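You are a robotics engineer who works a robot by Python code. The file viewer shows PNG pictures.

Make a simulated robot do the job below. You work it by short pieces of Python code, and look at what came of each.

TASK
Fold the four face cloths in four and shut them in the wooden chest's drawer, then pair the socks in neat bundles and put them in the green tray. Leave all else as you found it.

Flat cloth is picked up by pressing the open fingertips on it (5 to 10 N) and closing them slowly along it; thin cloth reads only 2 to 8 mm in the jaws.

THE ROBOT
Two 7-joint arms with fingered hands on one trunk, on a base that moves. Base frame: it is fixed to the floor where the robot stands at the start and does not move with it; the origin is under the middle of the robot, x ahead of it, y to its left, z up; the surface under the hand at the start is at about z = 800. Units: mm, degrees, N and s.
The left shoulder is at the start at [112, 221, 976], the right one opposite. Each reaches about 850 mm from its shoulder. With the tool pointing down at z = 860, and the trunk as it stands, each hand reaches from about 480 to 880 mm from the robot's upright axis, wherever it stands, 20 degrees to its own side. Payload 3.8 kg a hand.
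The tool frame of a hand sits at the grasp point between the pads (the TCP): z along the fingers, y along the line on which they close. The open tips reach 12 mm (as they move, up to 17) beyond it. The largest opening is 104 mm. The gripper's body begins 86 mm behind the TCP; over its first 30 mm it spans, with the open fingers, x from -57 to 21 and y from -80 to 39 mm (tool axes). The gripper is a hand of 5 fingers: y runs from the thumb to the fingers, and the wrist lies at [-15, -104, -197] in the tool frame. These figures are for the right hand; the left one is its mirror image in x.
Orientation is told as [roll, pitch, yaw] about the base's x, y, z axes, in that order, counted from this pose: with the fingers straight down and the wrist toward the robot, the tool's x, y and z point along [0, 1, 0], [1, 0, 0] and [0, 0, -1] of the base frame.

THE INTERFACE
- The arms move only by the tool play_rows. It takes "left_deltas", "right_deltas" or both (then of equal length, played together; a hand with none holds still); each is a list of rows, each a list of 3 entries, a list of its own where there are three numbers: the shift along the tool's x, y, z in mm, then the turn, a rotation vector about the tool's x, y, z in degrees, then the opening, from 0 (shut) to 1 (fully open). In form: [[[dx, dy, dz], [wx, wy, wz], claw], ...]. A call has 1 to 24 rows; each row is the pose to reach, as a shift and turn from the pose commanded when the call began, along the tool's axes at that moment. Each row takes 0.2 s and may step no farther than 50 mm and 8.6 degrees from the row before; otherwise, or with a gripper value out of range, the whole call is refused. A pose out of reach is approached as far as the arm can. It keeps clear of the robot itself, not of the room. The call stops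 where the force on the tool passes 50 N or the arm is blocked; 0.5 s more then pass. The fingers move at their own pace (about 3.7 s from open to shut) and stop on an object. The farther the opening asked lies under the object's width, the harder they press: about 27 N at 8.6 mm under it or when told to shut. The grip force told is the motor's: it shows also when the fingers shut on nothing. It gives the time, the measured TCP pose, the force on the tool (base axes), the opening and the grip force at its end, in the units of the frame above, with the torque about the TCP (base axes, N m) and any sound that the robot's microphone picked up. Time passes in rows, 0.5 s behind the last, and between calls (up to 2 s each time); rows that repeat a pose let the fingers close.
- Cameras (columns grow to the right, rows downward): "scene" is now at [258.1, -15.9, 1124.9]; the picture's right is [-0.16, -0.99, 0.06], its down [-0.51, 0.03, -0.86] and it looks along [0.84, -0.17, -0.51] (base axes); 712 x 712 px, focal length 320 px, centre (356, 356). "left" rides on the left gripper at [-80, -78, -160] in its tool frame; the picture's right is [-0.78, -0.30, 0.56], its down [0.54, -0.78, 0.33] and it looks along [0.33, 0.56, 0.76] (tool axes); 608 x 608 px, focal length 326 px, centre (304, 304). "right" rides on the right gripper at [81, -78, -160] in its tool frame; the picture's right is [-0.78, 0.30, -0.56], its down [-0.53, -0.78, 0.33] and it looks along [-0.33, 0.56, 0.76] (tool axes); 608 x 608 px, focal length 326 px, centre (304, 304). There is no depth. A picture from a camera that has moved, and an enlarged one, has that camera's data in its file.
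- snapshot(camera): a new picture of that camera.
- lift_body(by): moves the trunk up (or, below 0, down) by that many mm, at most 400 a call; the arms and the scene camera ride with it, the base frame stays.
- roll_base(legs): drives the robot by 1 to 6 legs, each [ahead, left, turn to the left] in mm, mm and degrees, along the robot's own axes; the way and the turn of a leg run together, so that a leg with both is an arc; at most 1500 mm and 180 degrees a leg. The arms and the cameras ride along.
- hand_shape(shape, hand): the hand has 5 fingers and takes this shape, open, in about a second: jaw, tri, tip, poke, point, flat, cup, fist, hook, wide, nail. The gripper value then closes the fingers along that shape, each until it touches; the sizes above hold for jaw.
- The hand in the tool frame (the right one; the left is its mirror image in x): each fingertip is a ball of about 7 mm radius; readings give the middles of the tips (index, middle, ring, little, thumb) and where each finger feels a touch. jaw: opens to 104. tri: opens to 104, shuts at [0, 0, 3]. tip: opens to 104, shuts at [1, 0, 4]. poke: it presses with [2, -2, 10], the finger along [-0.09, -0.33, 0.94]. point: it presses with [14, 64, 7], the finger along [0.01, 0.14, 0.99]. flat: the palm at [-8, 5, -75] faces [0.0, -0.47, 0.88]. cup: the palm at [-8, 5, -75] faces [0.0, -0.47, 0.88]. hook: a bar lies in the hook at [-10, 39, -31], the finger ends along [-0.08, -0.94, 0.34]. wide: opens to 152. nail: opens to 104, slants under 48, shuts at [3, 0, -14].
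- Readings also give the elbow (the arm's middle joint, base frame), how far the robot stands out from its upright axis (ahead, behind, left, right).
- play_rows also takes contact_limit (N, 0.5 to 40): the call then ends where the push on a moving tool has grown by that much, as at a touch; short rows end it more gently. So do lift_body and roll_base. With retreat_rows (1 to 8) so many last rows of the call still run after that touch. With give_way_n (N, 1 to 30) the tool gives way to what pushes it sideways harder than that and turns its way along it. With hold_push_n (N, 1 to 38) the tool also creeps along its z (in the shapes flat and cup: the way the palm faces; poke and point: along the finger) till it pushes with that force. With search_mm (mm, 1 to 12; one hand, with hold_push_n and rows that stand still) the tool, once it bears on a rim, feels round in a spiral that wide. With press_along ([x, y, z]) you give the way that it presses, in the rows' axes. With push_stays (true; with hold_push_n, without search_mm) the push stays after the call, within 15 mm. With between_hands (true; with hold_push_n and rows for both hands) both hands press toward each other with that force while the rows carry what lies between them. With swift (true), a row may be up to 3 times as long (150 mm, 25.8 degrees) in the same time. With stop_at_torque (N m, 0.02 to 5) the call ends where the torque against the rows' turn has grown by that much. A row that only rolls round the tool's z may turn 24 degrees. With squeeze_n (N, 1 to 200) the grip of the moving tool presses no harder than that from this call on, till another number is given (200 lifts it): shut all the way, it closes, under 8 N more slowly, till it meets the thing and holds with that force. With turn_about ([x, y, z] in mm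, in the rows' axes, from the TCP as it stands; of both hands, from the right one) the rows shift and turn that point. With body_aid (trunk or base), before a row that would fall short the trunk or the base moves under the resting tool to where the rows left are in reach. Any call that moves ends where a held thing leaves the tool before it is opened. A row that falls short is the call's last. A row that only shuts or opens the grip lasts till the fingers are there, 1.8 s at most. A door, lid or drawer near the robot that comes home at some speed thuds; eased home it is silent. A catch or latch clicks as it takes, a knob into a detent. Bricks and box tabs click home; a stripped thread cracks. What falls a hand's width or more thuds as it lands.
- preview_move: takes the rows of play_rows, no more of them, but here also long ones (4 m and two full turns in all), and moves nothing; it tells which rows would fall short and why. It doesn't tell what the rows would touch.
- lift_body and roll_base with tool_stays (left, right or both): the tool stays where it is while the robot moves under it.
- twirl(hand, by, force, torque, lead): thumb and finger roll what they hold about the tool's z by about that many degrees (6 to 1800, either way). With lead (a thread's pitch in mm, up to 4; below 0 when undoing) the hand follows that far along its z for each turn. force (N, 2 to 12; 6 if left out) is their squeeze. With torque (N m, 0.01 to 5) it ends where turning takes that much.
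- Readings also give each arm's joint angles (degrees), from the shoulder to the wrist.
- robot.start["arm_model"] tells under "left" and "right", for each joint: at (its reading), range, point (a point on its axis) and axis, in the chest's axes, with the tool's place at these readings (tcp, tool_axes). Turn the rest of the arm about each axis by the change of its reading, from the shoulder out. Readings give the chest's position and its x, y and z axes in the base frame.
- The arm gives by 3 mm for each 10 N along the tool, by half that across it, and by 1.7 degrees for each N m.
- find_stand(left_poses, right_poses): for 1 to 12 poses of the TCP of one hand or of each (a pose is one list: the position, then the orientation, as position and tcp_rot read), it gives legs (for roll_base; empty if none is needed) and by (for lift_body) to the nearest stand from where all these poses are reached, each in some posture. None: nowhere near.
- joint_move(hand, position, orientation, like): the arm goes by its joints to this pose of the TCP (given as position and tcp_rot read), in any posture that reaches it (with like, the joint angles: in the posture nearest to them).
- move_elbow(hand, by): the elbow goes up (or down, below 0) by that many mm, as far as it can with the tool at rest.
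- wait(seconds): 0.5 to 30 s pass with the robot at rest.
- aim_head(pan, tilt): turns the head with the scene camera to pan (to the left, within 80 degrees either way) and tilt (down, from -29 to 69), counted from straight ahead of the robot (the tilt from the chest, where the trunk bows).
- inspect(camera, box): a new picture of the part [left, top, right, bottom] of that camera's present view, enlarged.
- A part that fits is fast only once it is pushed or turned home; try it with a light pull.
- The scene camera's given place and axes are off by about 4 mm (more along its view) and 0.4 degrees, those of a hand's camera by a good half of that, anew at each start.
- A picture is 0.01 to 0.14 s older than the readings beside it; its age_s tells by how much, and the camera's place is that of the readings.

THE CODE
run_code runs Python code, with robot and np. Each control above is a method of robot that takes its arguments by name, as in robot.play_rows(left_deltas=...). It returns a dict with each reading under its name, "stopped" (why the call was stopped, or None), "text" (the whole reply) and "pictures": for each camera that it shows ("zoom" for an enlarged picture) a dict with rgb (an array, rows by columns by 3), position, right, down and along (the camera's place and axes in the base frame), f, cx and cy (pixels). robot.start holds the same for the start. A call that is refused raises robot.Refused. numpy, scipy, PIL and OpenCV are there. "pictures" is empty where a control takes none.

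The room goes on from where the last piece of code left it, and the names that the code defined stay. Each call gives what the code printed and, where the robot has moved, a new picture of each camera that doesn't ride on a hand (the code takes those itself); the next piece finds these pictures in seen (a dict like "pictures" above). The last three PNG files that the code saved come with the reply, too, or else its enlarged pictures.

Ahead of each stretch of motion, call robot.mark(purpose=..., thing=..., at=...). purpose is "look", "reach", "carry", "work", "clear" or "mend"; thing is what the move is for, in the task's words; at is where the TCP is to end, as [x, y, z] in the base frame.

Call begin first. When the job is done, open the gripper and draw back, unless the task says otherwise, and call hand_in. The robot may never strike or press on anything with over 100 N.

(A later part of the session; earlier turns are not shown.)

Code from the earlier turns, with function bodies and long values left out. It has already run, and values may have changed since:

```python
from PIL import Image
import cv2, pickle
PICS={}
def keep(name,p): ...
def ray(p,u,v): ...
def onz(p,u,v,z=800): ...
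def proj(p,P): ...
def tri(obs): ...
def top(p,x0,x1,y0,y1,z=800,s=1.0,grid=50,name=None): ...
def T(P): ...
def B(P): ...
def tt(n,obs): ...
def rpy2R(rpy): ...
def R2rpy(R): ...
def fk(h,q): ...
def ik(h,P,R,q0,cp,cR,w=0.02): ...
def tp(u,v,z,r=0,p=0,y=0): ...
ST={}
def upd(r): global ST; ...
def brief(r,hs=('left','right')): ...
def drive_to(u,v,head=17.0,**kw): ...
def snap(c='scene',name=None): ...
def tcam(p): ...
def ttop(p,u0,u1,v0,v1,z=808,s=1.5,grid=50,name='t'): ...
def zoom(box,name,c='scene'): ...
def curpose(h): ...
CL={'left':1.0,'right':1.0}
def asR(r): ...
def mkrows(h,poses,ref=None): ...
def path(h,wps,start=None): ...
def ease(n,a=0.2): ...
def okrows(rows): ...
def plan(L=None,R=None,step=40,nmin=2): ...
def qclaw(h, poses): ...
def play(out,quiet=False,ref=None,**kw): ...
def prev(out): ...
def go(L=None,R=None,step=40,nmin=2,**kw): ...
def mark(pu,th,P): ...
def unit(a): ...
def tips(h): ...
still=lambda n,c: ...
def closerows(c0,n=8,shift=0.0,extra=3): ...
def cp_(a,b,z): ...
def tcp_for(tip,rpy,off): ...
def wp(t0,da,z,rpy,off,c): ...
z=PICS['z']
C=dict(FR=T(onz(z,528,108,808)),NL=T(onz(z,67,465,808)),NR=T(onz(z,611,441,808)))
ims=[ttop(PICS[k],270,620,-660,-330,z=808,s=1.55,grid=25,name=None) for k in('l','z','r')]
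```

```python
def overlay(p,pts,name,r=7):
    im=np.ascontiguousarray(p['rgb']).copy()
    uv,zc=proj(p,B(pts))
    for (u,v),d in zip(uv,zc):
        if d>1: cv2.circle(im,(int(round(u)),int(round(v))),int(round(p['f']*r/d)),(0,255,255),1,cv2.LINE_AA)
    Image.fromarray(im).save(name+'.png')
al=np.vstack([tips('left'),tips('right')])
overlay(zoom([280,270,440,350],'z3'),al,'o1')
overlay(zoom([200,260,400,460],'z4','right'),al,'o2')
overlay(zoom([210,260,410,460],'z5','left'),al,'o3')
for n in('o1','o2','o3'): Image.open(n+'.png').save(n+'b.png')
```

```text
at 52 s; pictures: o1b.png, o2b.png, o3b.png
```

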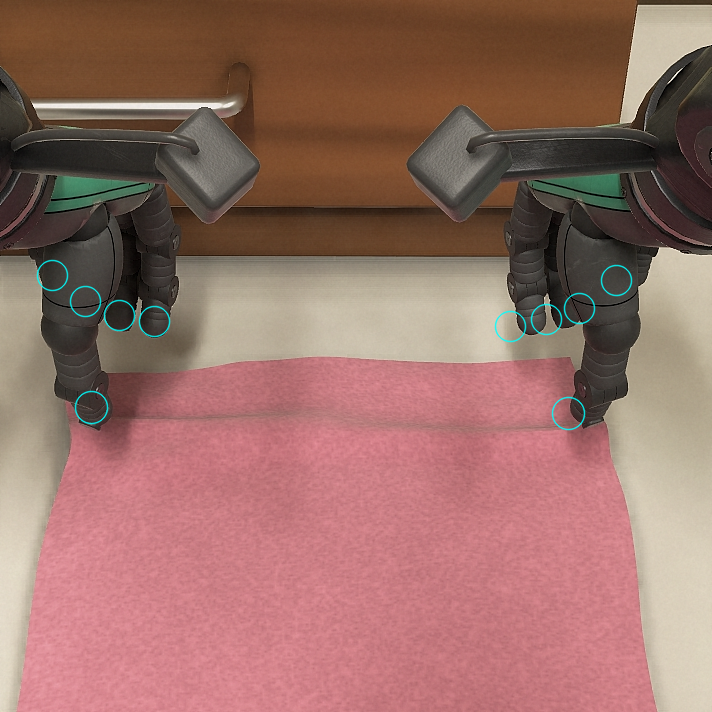

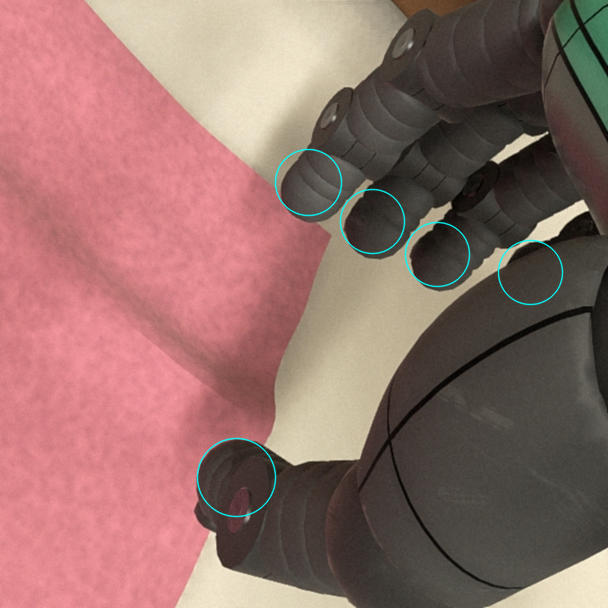

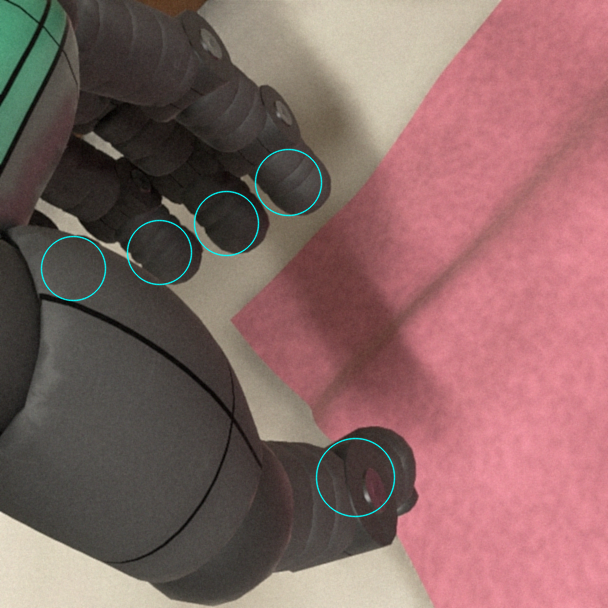

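```python
OFF={'left':np.array([-1,1,0.]),'right':np.array([-2.5,9.5,-2.4])}
def H(h,P): return np.asarray(P,float)+OFF[h]
def pinch(hs,c0,push=7,sq=14,shift=0.0,nstill=5,n=None):
    n=n or max(6,int(round(c0/0.045)))
    rows=still(nstill,c0)+closerows(c0,n,shift,2)
    r=robot.play_rows(**{h+'_deltas':rows for h in hs},hold_push_n=push,squeeze_n=sq);brief(r,hs)
    for h in hs: CL[h]=0;print('  ',h,r[h+'_fingertips'])
    return r
ang=3.0
gL=np.array([436,-394.]);gR=np.array([446.5,-590.])
oL=[0,-3,ang-11];oR=[0,-3,ang+11]
mark('reach','pink face cloth',[*gR,818])
go(L=[(H('left',[*gL+[8,0],846]),oL,.40),(H('left',[*gL,825]),None,None)],R=[(H('right',[*gR+[8,0],846]),oR,.40),(H('right',[*gR,825]),None,None)],step=18)
mark('work','pink face cloth',[*gR,818])
pinch(('left','right'),.40)
snap('left','l');snap('right','r');zoom([260,280,460,480],'z')
```

```text
t 54.0 stopped: None
  L uvz [ 435.  -393.   824.8] rpy [-0.1 -3.2 -7.7] F [ 0.   0.4 -0.1] op 41.5 gf 0.1 q [ 57  36 -56 100  30 -71  46]
  R uvz [ 443.6 -580.8  822.3] rpy [ 0.  -2.9 13.8] F [ 0.2 -0.2  0.1] op 43.1 gf 0.1 q [ 73  39 -76  97  40 -61  50]
   > left joints allow a turn about the tool's z of: [130.0, -140.0]
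   > right joints allow a turn about the tool's z of: [130.0, -110.0]
t 59.9 stopped: None
  L uvz [ 436.1 -393.9  817. ] rpy [-0.2 -3.6 -7.7] F [0.4 0.2 6.8] op 10.2 gf 13.8 q [ 56  36 -57 100  29 -70  46]
  R uvz [ 444.2 -579.6  815.1] rpy [ 0.1 -3.4 13.9] F [1.  0.2 8.3] op 8.4 gf 13.5 q [ 72  38 -76  96  39 -60  50]
   > left_mean force: [0.35, 0.06, 5.95]
   > right_mean force: [0.29, 0.45, 6.04]
   > left joints allow a turn about the tool's z of: [130.0, -80.0]
   > right joints allow a turn about the tool's z of: [130.0, -110.0]
   left [[-5.6, 11.8, 4.3], [11.3, 12.4, 2.9], [27.0, 6.5, -0.5], [42.4, 9.8, -12.0], [-2.3, -4.9, 1.6]]
   right [[5.8, 12.4, 4.6], [-11.1, 10.7, 3.3], [-26.6, 8.3, 1.4], [-41.9, 9.2, -12.8], [1.1, -5.6, 0.7]]
at 60 s; pictures: scene, l.png, r.png, z.png
```

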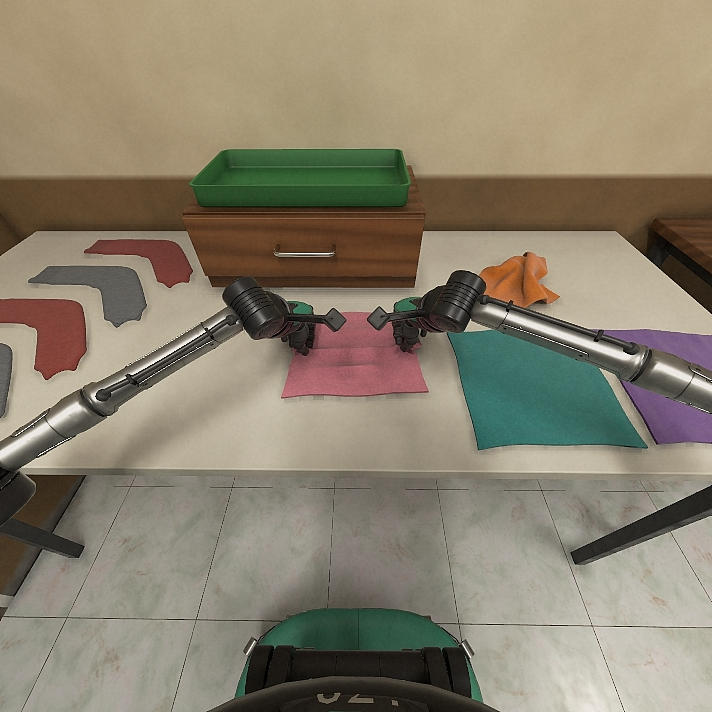

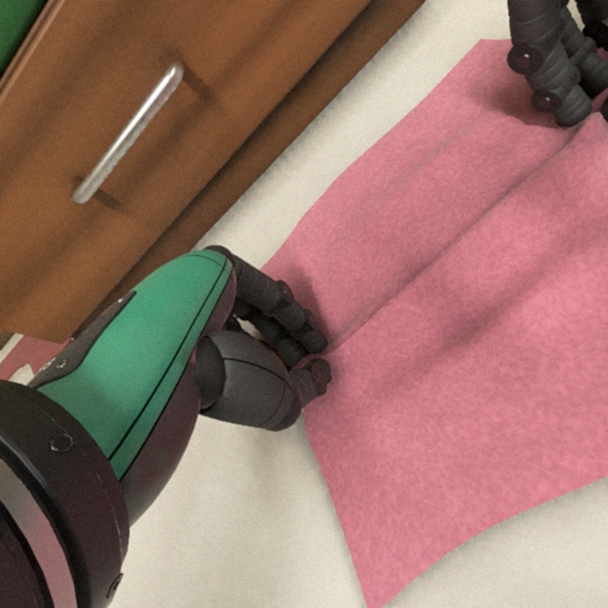

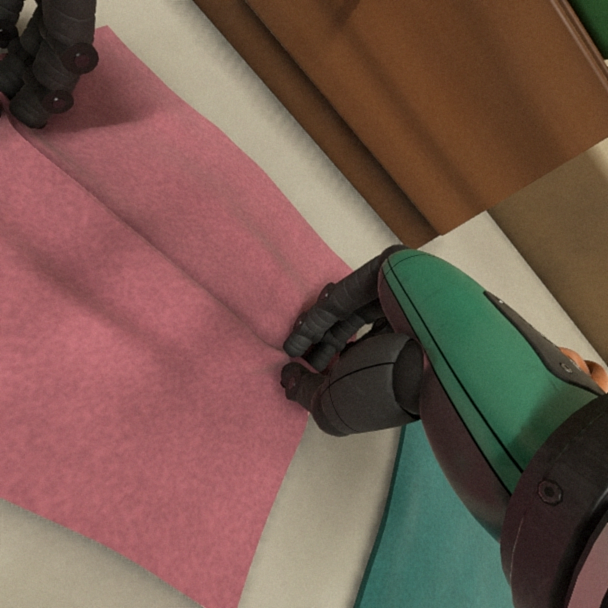

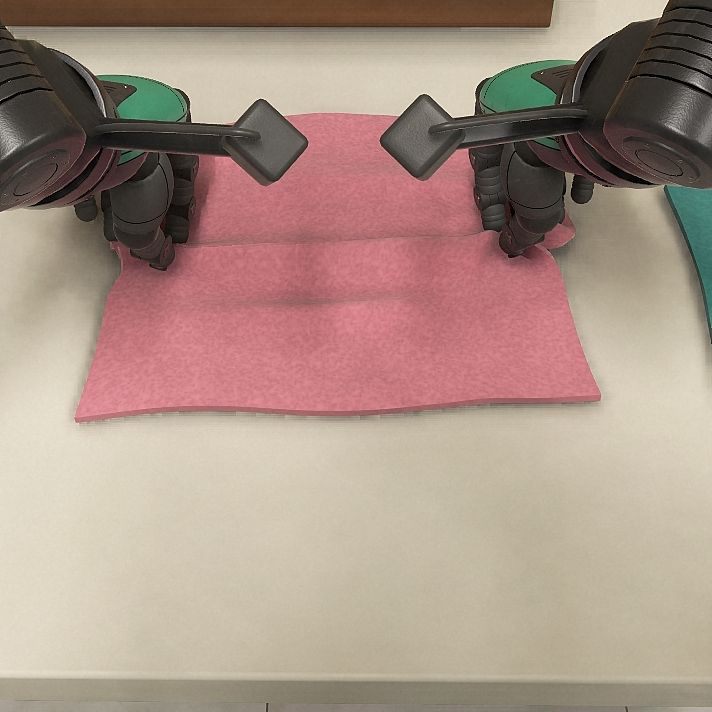

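```python
z=PICS['z']
print('NL',T(onz(z,75,418,808)),'NR',T(onz(z,601,396,808)),'FR(l)',T(onz(PICS['l'],481,39,808)),'FL(r)',T(onz(PICS['r'],107,26,808))-OFF['right'])
PL,_=curpose('left');PR,_=curpose('right')
mark('work','pink face cloth',[290,-585,945])
vL,vR=PL[1],PR[1]
go(L=[([PL[0]-8,vL,870],None,None),([PL[0]-60,vL,935],None,None),([290,vL,950],[0,0,-11],None)],
   R=[([PR[0]-10,vR,868],None,None),([PR[0]-66,vR,933],None,None),([288,vR,948],[0,0,11],None)],step=24)
snap('left','l');snap('right','r');zoom([240,280,480,520],'z')
```

```text
NL [ 327.5 -364.7  808. ] NR [ 341.6 -623.2  808. ] FR(l) [ 561.4 -611.9  808. ] FL(r) [ 541.1 -351.8  810.4]
t 62.9 stopped: None
  L uvz [ 290.5 -393.7  946.2] rpy [  0.1   0.3 -10.8] F [ 0.   0.  -0.4] op 8.7 gf 13.8 q [ 59  46 -47 134  45 -97  54]
  R uvz [ 288.5 -580.5  943.3] rpy [-0.1  0.  11.2] F [0.1 0.2 0. ] op 3.1 gf 14.1 q [ 80  51 -69 133  51 -88  65]
   > left joints allow a turn about the tool's z of: [220.0, -110.0]
   > right joints allow a turn about the tool's z of: [110.0, -230.0]
at 65 s; pictures: scene, l.png, r.png, z.png
```

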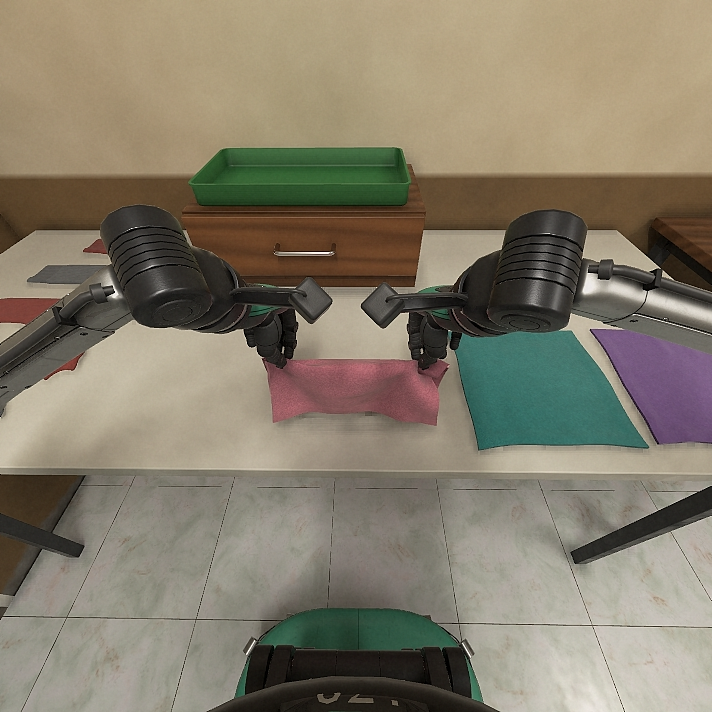

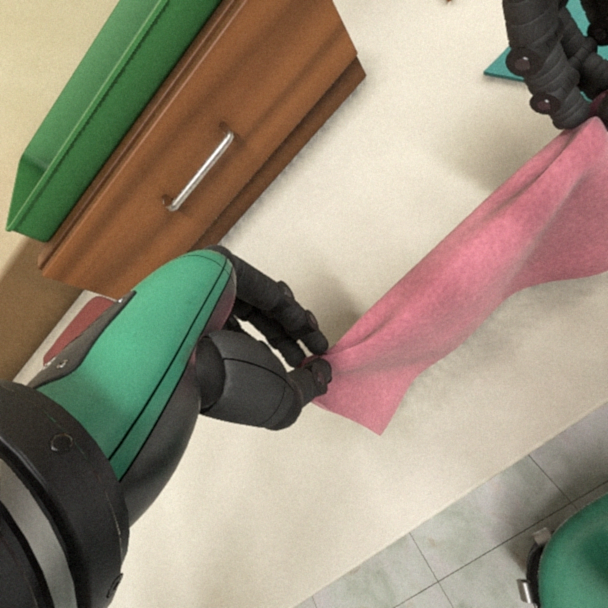

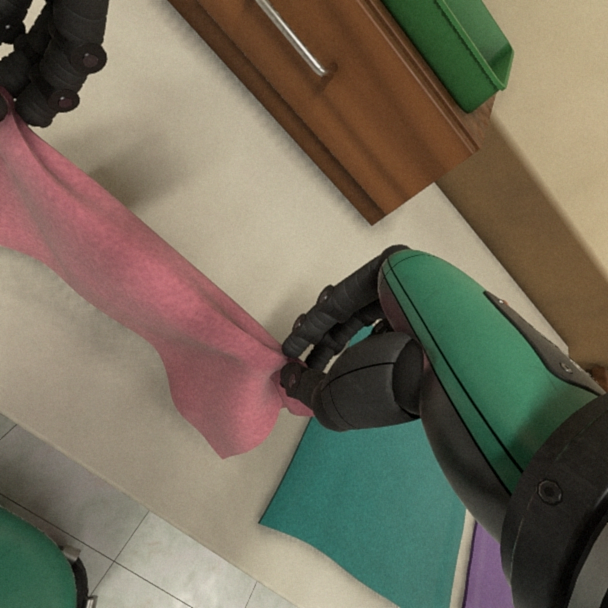

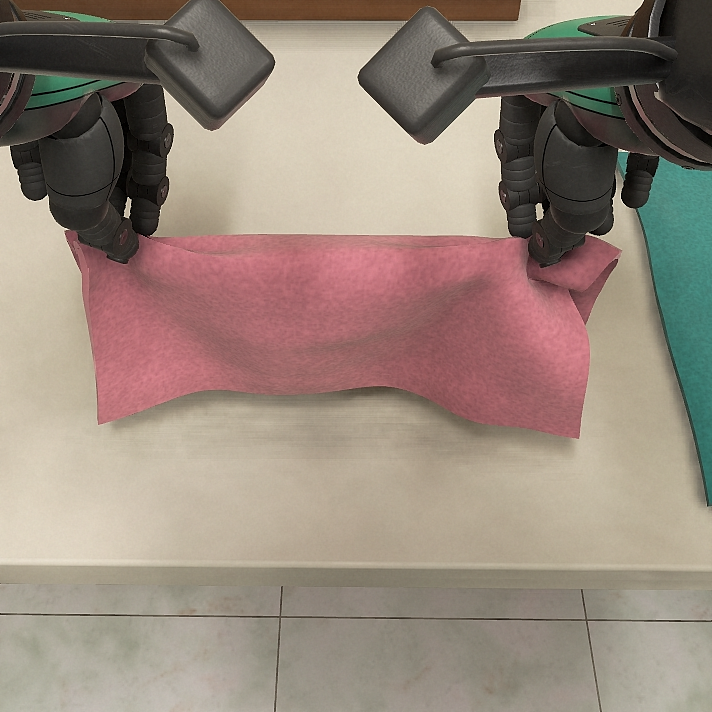

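```python
def tcamoff(p,h):
    q=dict(p);q['position']=np.array(p['position'])-B(OFF[h]);return q
X,e=tri([(PICS['l'],381,434),(PICS['z'],98,424)]);print(T(X),e)
X,e=tri([(tcamoff(PICS['r'],'right'),223,458),(PICS['z'],579,438)]);print(T(X),e)
print(T(PICS['z']['position']),T(PICS['l']['position']),T(PICS['r']['position']),ST['right_fingertips'],ST['left_fingertips'])
zoom([400,60,608,268],'l2','left');zoom([200,300,360,460],'r2','right')
```

```text
[ 263.9 -368.7  828.4] [2.1180001654887177, 2.1180001654887732]
[ 244.8 -612.   850.3] [1.7666482344156156, 1.7666482344157086]
[   3.8 -496.1 1262.4] [ 199.8 -459.6 1105.5] [ 197.1 -515.7 1102.9] [[6.2, 11.5, 4.7], [-11.0, 10.1, 2.3], [-26.8, 4.0, -0.2], [-42.8, 5.7, -11.8], [0.8, -5.9, 2.2]] [[-5.9, 11.1, 3.7], [11.3, 12.4, 2.9], [27.0, 6.5, -0.5], [42.9, 8.8, -12.0], [-2.3, -6.1, 1.3]]
at 66 s; pictures: l2.png, r2.png
```

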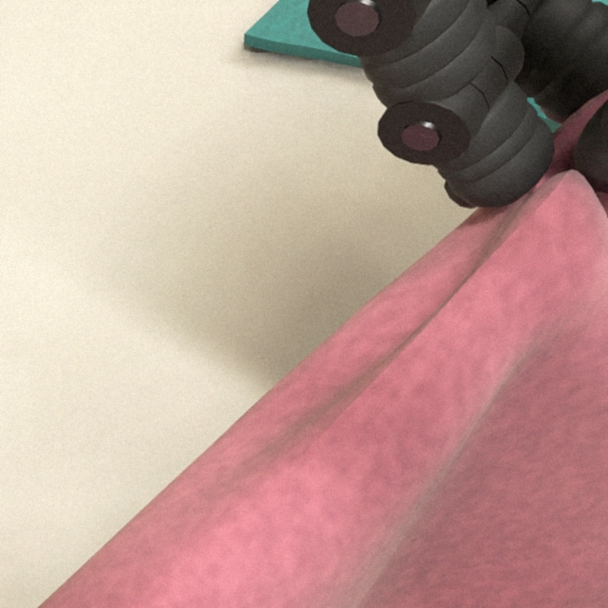

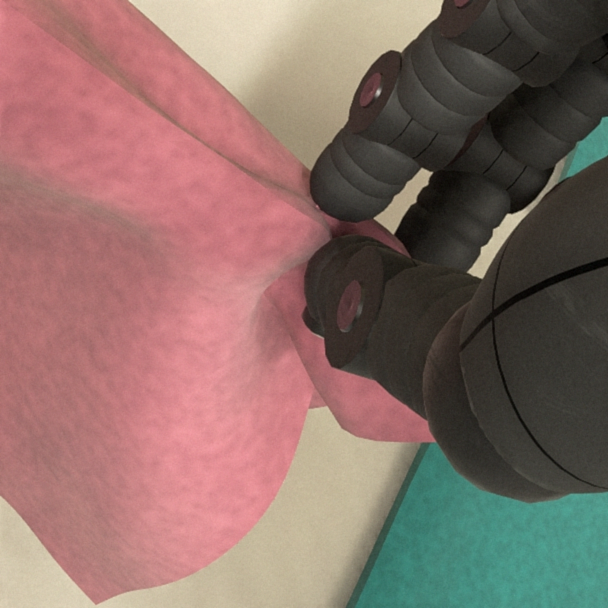

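```python
mark('work','pink face cloth',[230,-581,945])
r=drive_to(-215,-494.4,17.3);brief(r)
PL,_=curpose('left');PR,_=curpose('right');vL,vR=PL[1],PR[1]
def both(seq,vL,vR,yl=-11,yr=11):
    return ([([u-1,vL,z],[0,p_,yl],None) for u,z,p_ in seq],[([u-2.5,vR,z-2.4],[0,p_,yr],None) for u,z,p_ in seq])
Lw,Rw=both([(175,948,6),(150,925,10),(165,900,10),(230,878,10),(320,848,10),(400,826,10)],vL,vR)
pl=plan(L=Lw,R=Rw,step=26);print(len(pl['left']));r=prev(pl)
```

```text
base uv [-214.2 -496.6] 16.9
t 67.2 stopped: None
  L uvz [ 228.7 -394.6  946.1] rpy [  0.1   0.4 -11. ] F [ 0.2  0.  -0.4] op 8.7 gf 14.0 q [ 59  46 -47 134  45 -97  54]
  R uvz [ 226.  -580.9  942.6] rpy [-0.1  0.2 11.1] F [ 0.   0.1 -0.2] op 3.1 gf 14.1 q [ 80  50 -69 133  51 -88  65]
17
preview: every row is in reach
left fingertips at the last pose, as now bent (base frame): [[507.0, -266.0, 821.0], [505.0, -249.0, 822.0], [500.0, -233.0, 826.0], [502.0, -217.0, 837.0], [490.0, -264.0, 827.0]]
right fingertips at the last pose, as now bent (base frame): [[555.0, -430.0, 818.0], [562.0, -445.0, 820.0], [565.0, -462.0, 824.0], [576.0, -474.0, 835.0], [543.0, -442.0, 824.0]]
at 68 s; pictures: scene
```

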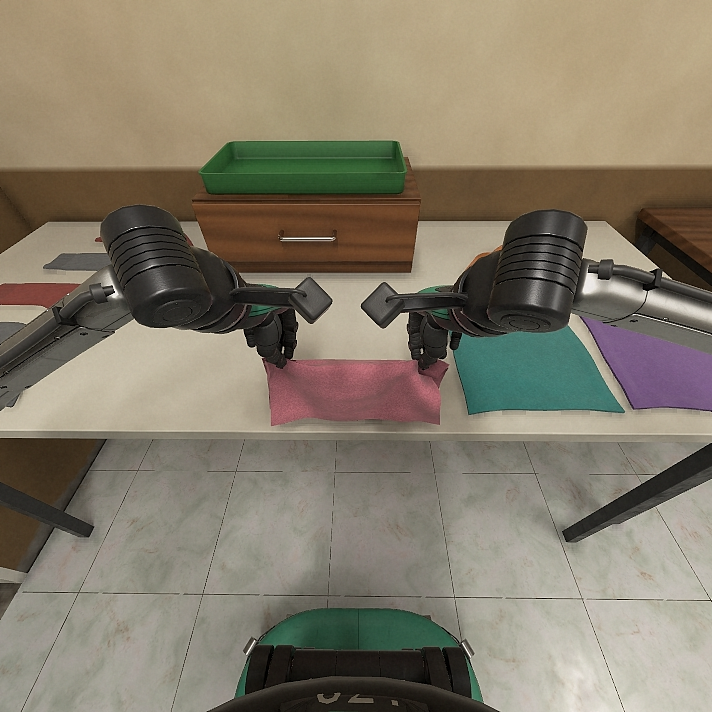

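```python
mark('work','pink face cloth',[400,-581,824])
play(pl)
snap('left','l');snap('right','r');zoom([270,270,450,450],'z')
```

```text
t 71.7 stopped: None
  L uvz [ 398.  -394.9  826.8] rpy [  0.   10.  -10.9] F [-0.1 -0.9  0.3] op 8.1 gf 14.1 q [ 66  27 -56  82  44 -77  32]
  R uvz [ 397.5 -580.2  825.1] rpy [ 0.  10.2 11.1] F [0.1 1.3 0.9] op 2.8 gf 13.5 q [ 78  29 -74  80  54 -70  40]
   > left joints allow a turn about the tool's z of: [80.0, -90.0]
   > right joints allow a turn about the tool's z of: [90.0, -80.0]
at 72 s; pictures: scene, l.png, r.png, z.png
```

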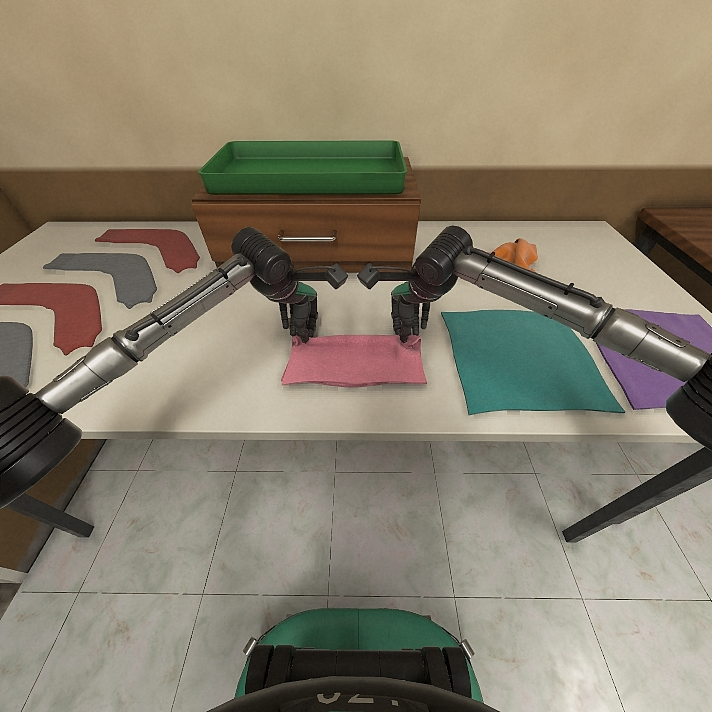

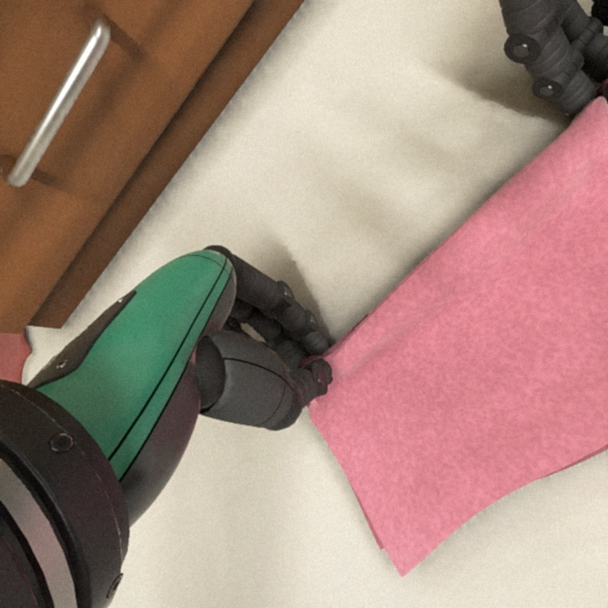

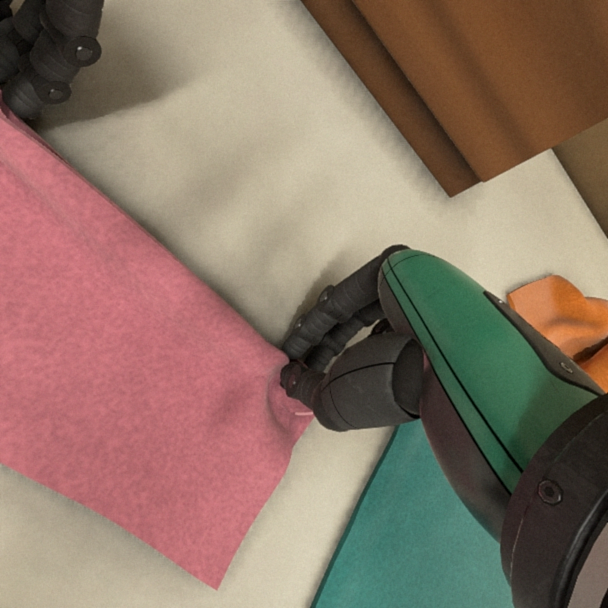

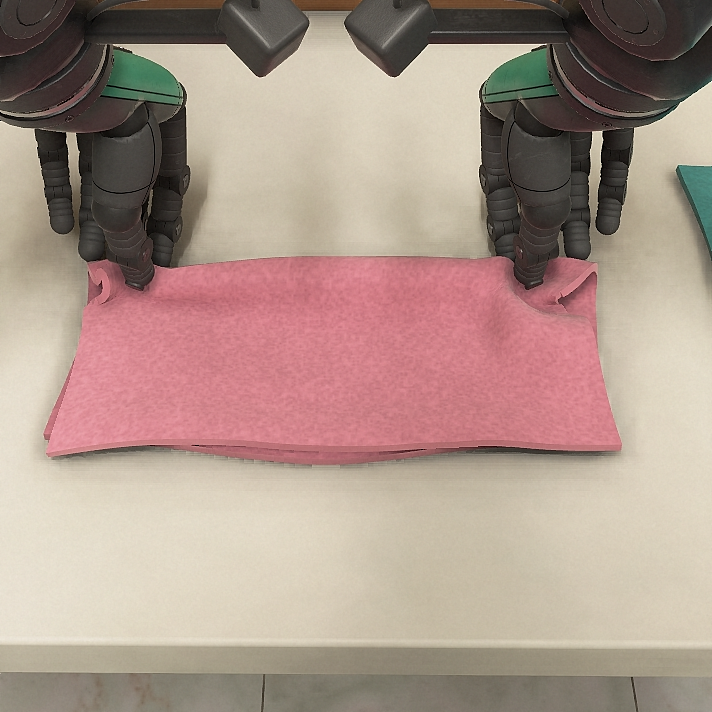

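```python
PL,_=curpose('left');PR,_=curpose('right')
mark('clear','pink face cloth',PR+[10,0,60])
def release2(dz=60,c=.45,fwd=12):
    PL,_=curpose('left');PR,_=curpose('right')
    out={h:[] for h in('left','right')}
    for h,P in(('left',PL),('right',PR)):
        Ra=curpose(h)[1]
        for du,z_,cc in [(2,0,.12),(5,0,.17),(8,1,.22),(fwd,3,.28),(fwd,12,.33),(fwd,30,.39),(fwd,dz-8,c),(fwd,dz,c)]:
            out[h].append((P+[du,0,z_],Ra,cc))
    return play(out)
release2()
snap('left','l');snap('right','r');zoom([270,270,450,450],'z')
```

```text
t 73.8 stopped: None
  L uvz [ 410.4 -394.3  886.3] rpy [  0.    9.9 -10.9] F [0.2 0.2 0. ] op 45.6 gf 0.0 q [ 72  26 -54  80  47 -83  30]
  R uvz [ 409.  -581.1  884.7] rpy [-0.2 10.1 11.1] F [0. 0. 0.] op 45.0 gf 0.1 q [ 84  28 -72  79  58 -76  38]
   > left joints allow a turn about the tool's z of: [80.0, -90.0]
   > right joints allow a turn about the tool's z of: [90.0, -80.0]
at 74 s; pictures: scene, l.png, r.png, z.png
```

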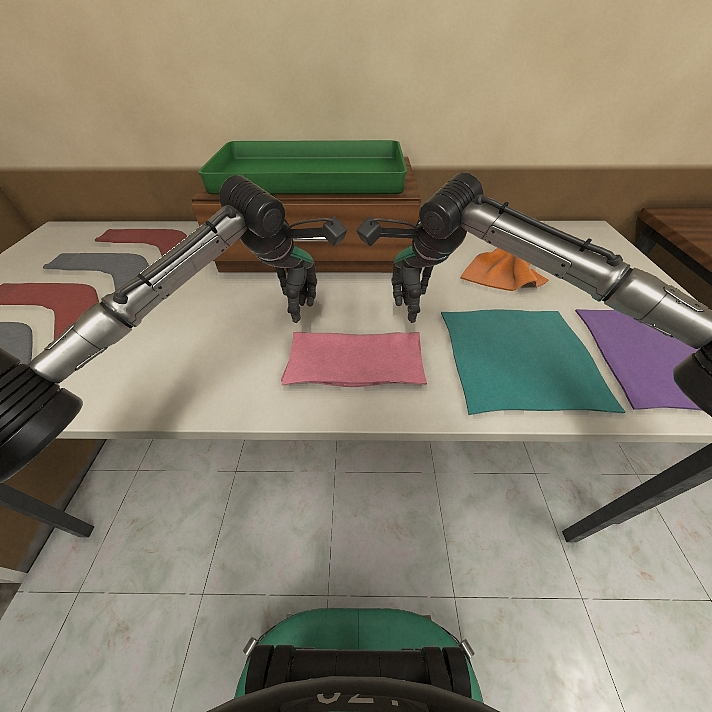

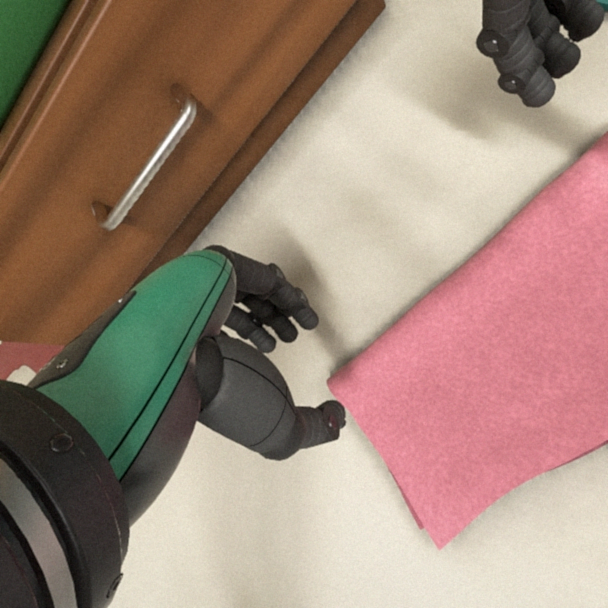

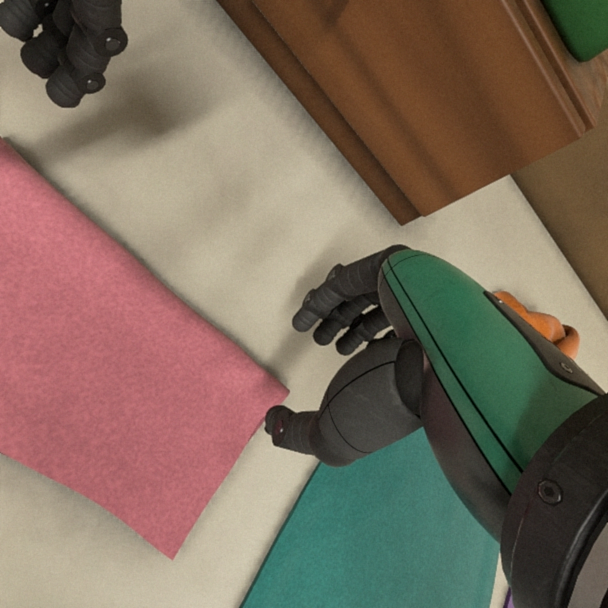

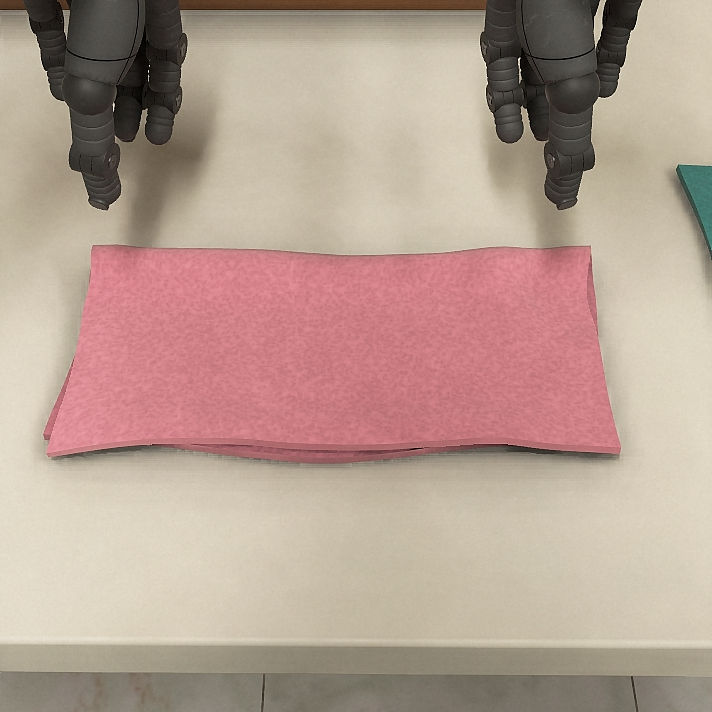

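```python
z=PICS['z']
q=[T(onz(z,92,246,820)),T(onz(z,591,246,820)),T(onz(z,47,453,812)),T(onz(z,620,448,812)),T(onz(z,43,437,807))]
print(np.array(q))
cen=np.mean(q[:4],0);print(cen)
g=np.array([cen[0]-2,cen[1]-4])
oR=[0,-2,90]
pl=plan(L=[([380,-330,930],[0,5,-14],None),([330,-250,960],[0,0,-18],None)],R=[(H('right',[g[0]+15,g[1]-25,885]),[0,2,60],.55),(H('right',[*g,858]),oR,.58),(H('right',[*g,832]),None,None)],step=36)
print(len(pl['left']));r=prev(pl)
```

```text
[[ 416.5 -368.5  820. ]
 [ 416.8 -623.7  820. ]
 [ 289.3 -364.3  812. ]
 [ 292.5 -621.4  812. ]
 [ 302.4 -359.6  807. ]]
[ 353.8 -494.5  816. ]
16
preview: every row is in reach
left fingertips at the last pose, as now bent (base frame): [[418.0, -149.0, 957.0], [420.0, -132.0, 957.0], [420.0, -116.0, 961.0], [422.0, -100.0, 973.0], [357.0, -141.0, 958.0]]
right fingertips at the last pose, as now bent (base frame): [[462.0, -338.0, 827.0], [478.0, -333.0, 827.0], [493.0, -328.0, 831.0], [507.0, -322.0, 843.0], [486.0, -395.0, 825.0]]
at 74 s; pictures: scene
```

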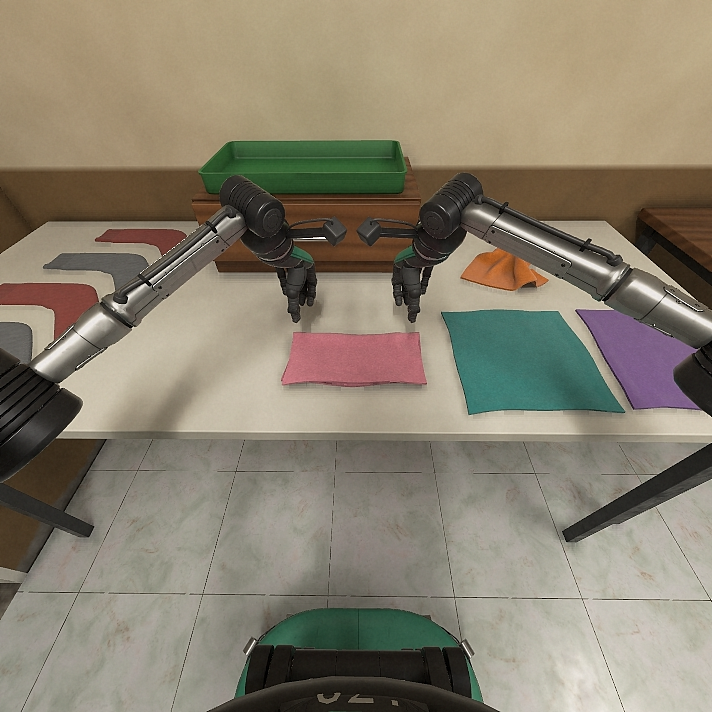

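```python
mark('reach','pink face cloth',[*g,830])
play(pl)
overlay(zoom([290,290,430,430],'z'),tips('right')-OFF['right'],'o1')
pr=snap('right','r');ttop(pr,250,450,-650,-330,z=812,s=2,grid=25,name='t');print(tips('right'))
```

```text
t 77.5 stopped: None
  L uvz [ 330.3 -250.3  960. ] rpy [ -0.1   0.  -18.1] F [-0.   0.2 -0.1] op 45.6 gf 0.1 q [ 59  60 -38 111  65 -76  20]
  R uvz [ 349.6 -488.4  828.8] rpy [-0.1 -2.2 89.9] F [ 0.2 -0.1  0.2] op 58.9 gf 0.0 q [ 73  21 -66  68  93 -68 -54]
   > left joints allow a turn about the tool's z of: [170.0, -160.0]
   > right joints allow a turn about the tool's z of: [190.0, -40.0]
[[ 343.6 -451.6  826.1]
 [ 361.2 -451.5  825.7]
 [ 377.4 -451.4  829.9]
 [ 391.4 -449.   842.4]
 [ 350.8 -525.1  824.6]]
at 77 s; pictures: scene, o1.png, r.png, t.png
```

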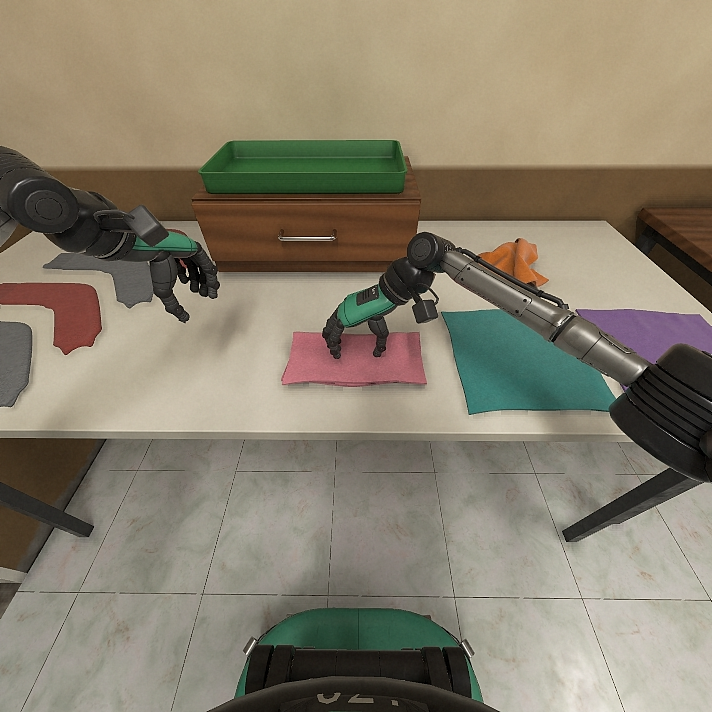

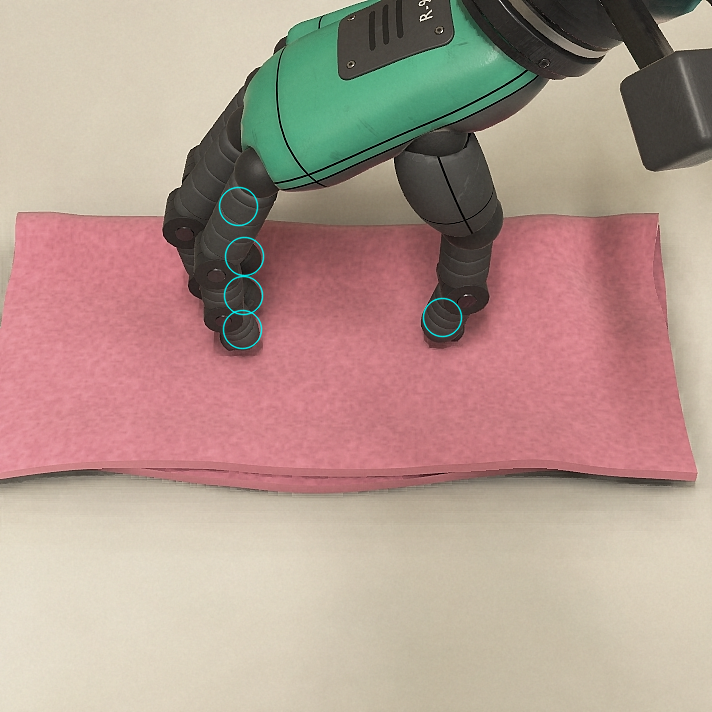

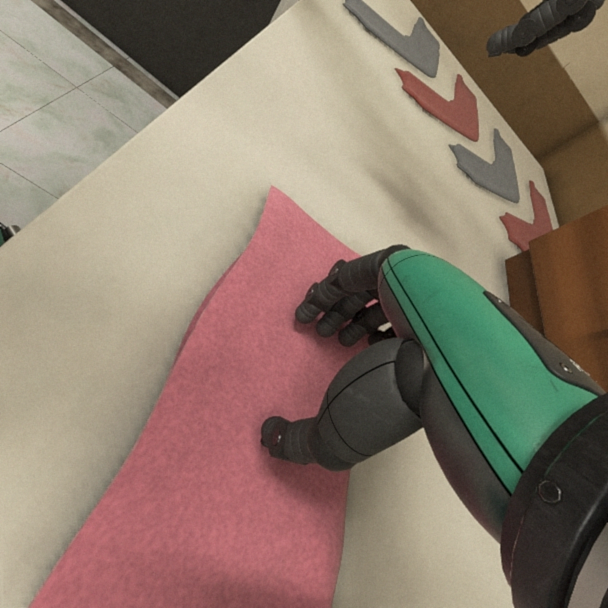

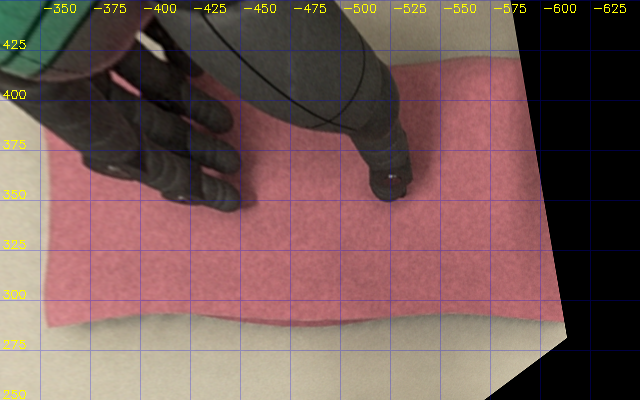

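```python
mark('work','pink face cloth',[*g,820])
pinch(('right',),.58,push=8,sq=16)
zoom([290,290,430,430],'z');snap('right','r')
```

```text
t 83.3 stopped: None
  R uvz [ 349.  -486.2  818.9] rpy [-0.3 -2.6 89.9] F [0.3 0.1 9.3] op 12.7 gf 15.8 q [ 72  20 -66  67  93 -67 -55]
   > left_mean force: [-0.12, 0.16, -0.08]
   > right_mean force: [-0.01, 0.48, 6.62]
   > right joints allow a turn about the tool's z of: [190.0, -40.0]
   right [[6.3, 15.1, 3.9], [-10.5, 15.6, 2.8], [-28.8, 10.7, 1.5], [-44.3, 11.0, -11.6], [1.6, -6.8, 0.6]]
at 83 s; pictures: scene, z.png, r.png
```

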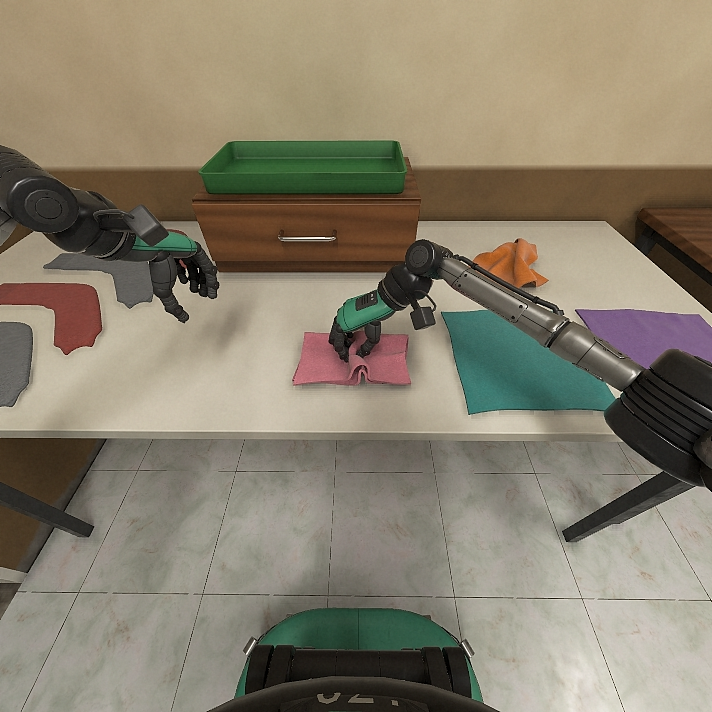

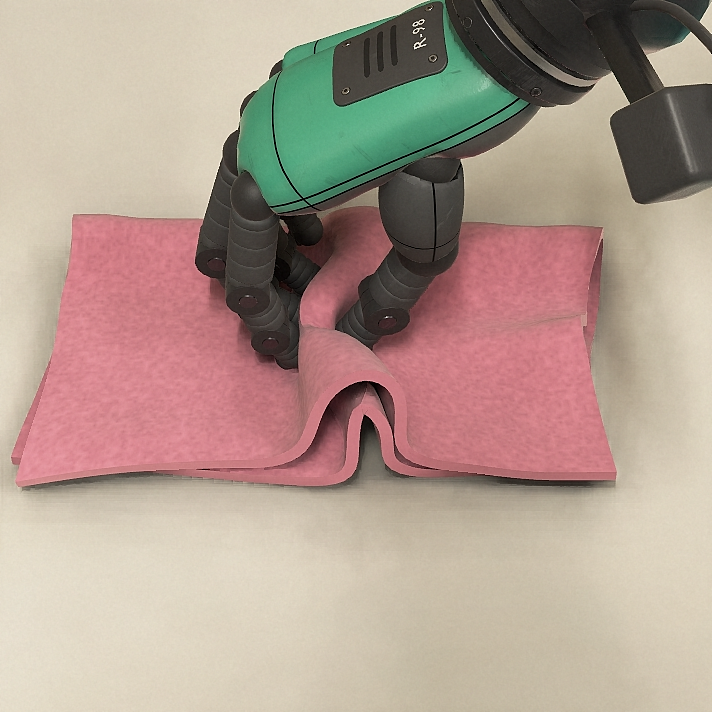

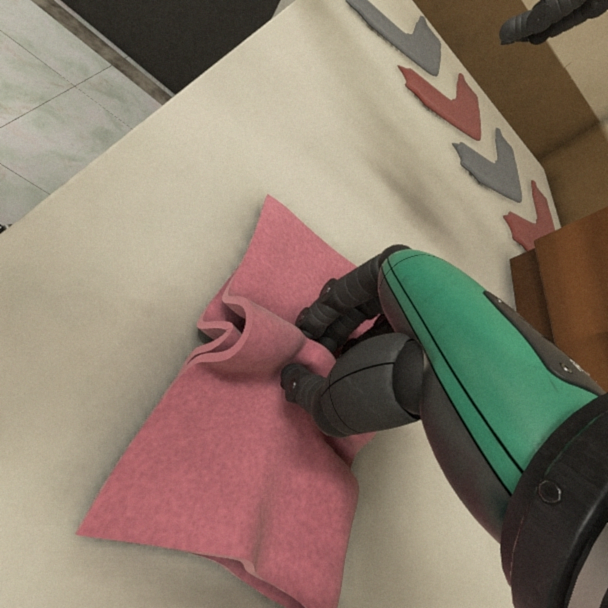

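```python
PR,_=curpose('right')
mark('work','pink face cloth',[320,PR[1]-20,960])
go(R=[(PR+[0,0,50],None,None),([335,PR[1]-5,925],None,None),([320,PR[1]-20,960],[0,0,90],None)],step=20)
zoom([280,240,460,420],'z');snap('right','r')
```

```text
t 85.6 stopped: None
  R uvz [ 321.1 -507.3  954.8] rpy [ 0.4  0.4 90.2] F [ 0.2  0.  -0.2] op 10.2 gf 16.1 q [ 82  27 -62  82  96 -80 -40]
   > right joints allow a turn about the tool's z of: [220.0, -70.0]
at 87 s; pictures: scene, z.png, r.png
```

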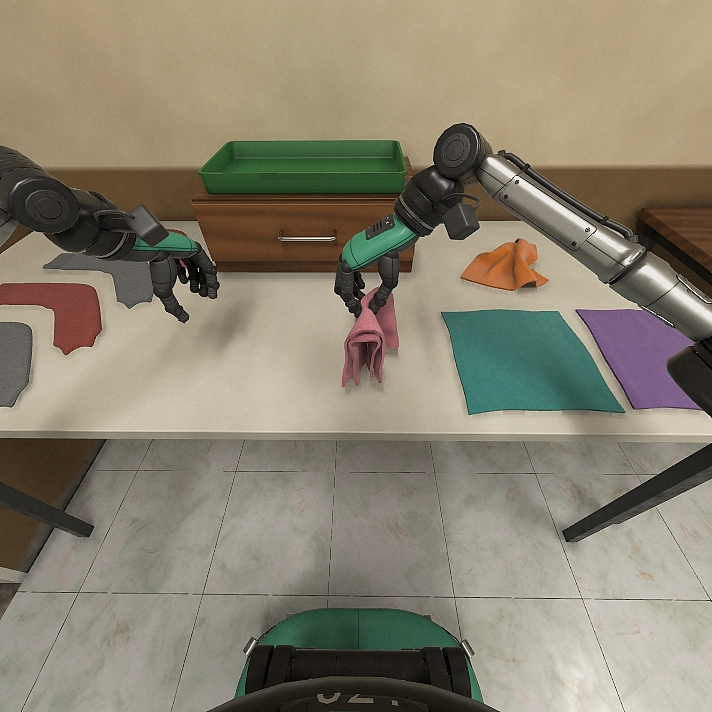

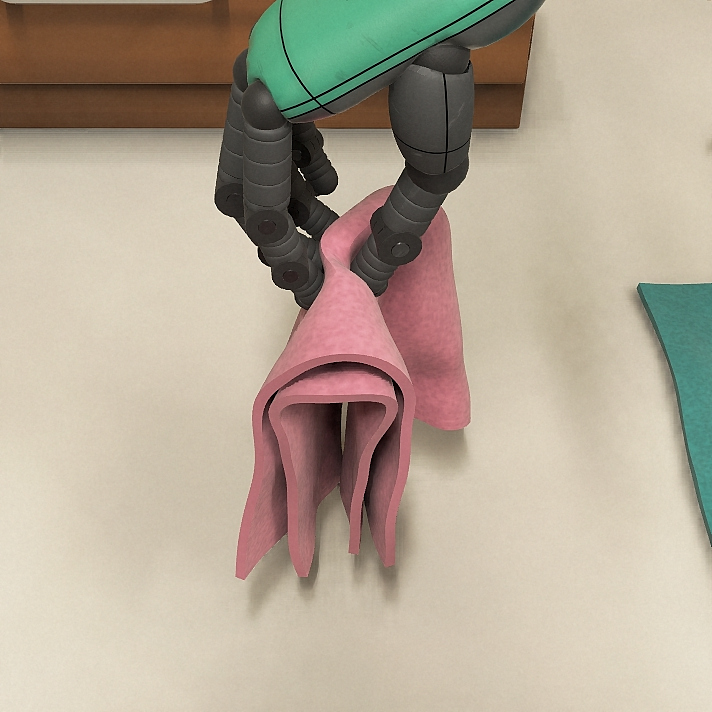

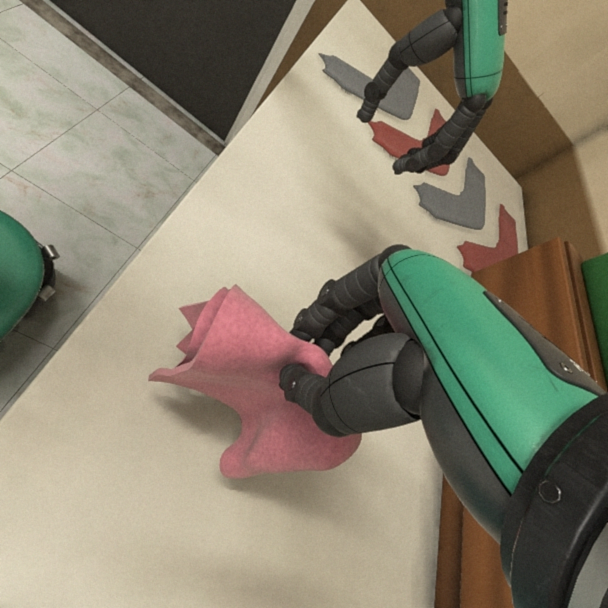

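```python
zoom([265,205,355,295],'zh');snap('left','l')
```

```text
at 87 s; pictures: zh.png, l.png
```

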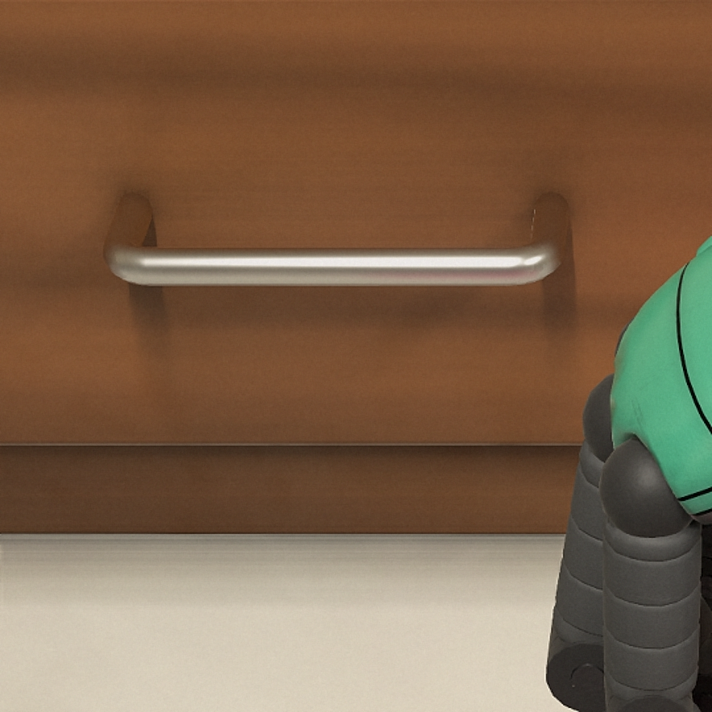

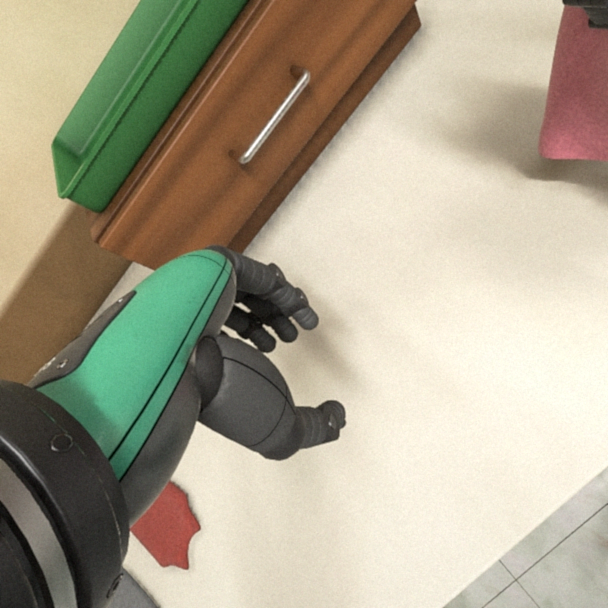

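```python
zoom([215,55,335,175],'lh','left')
```

```text
at 87 s; pictures: lh.png
```

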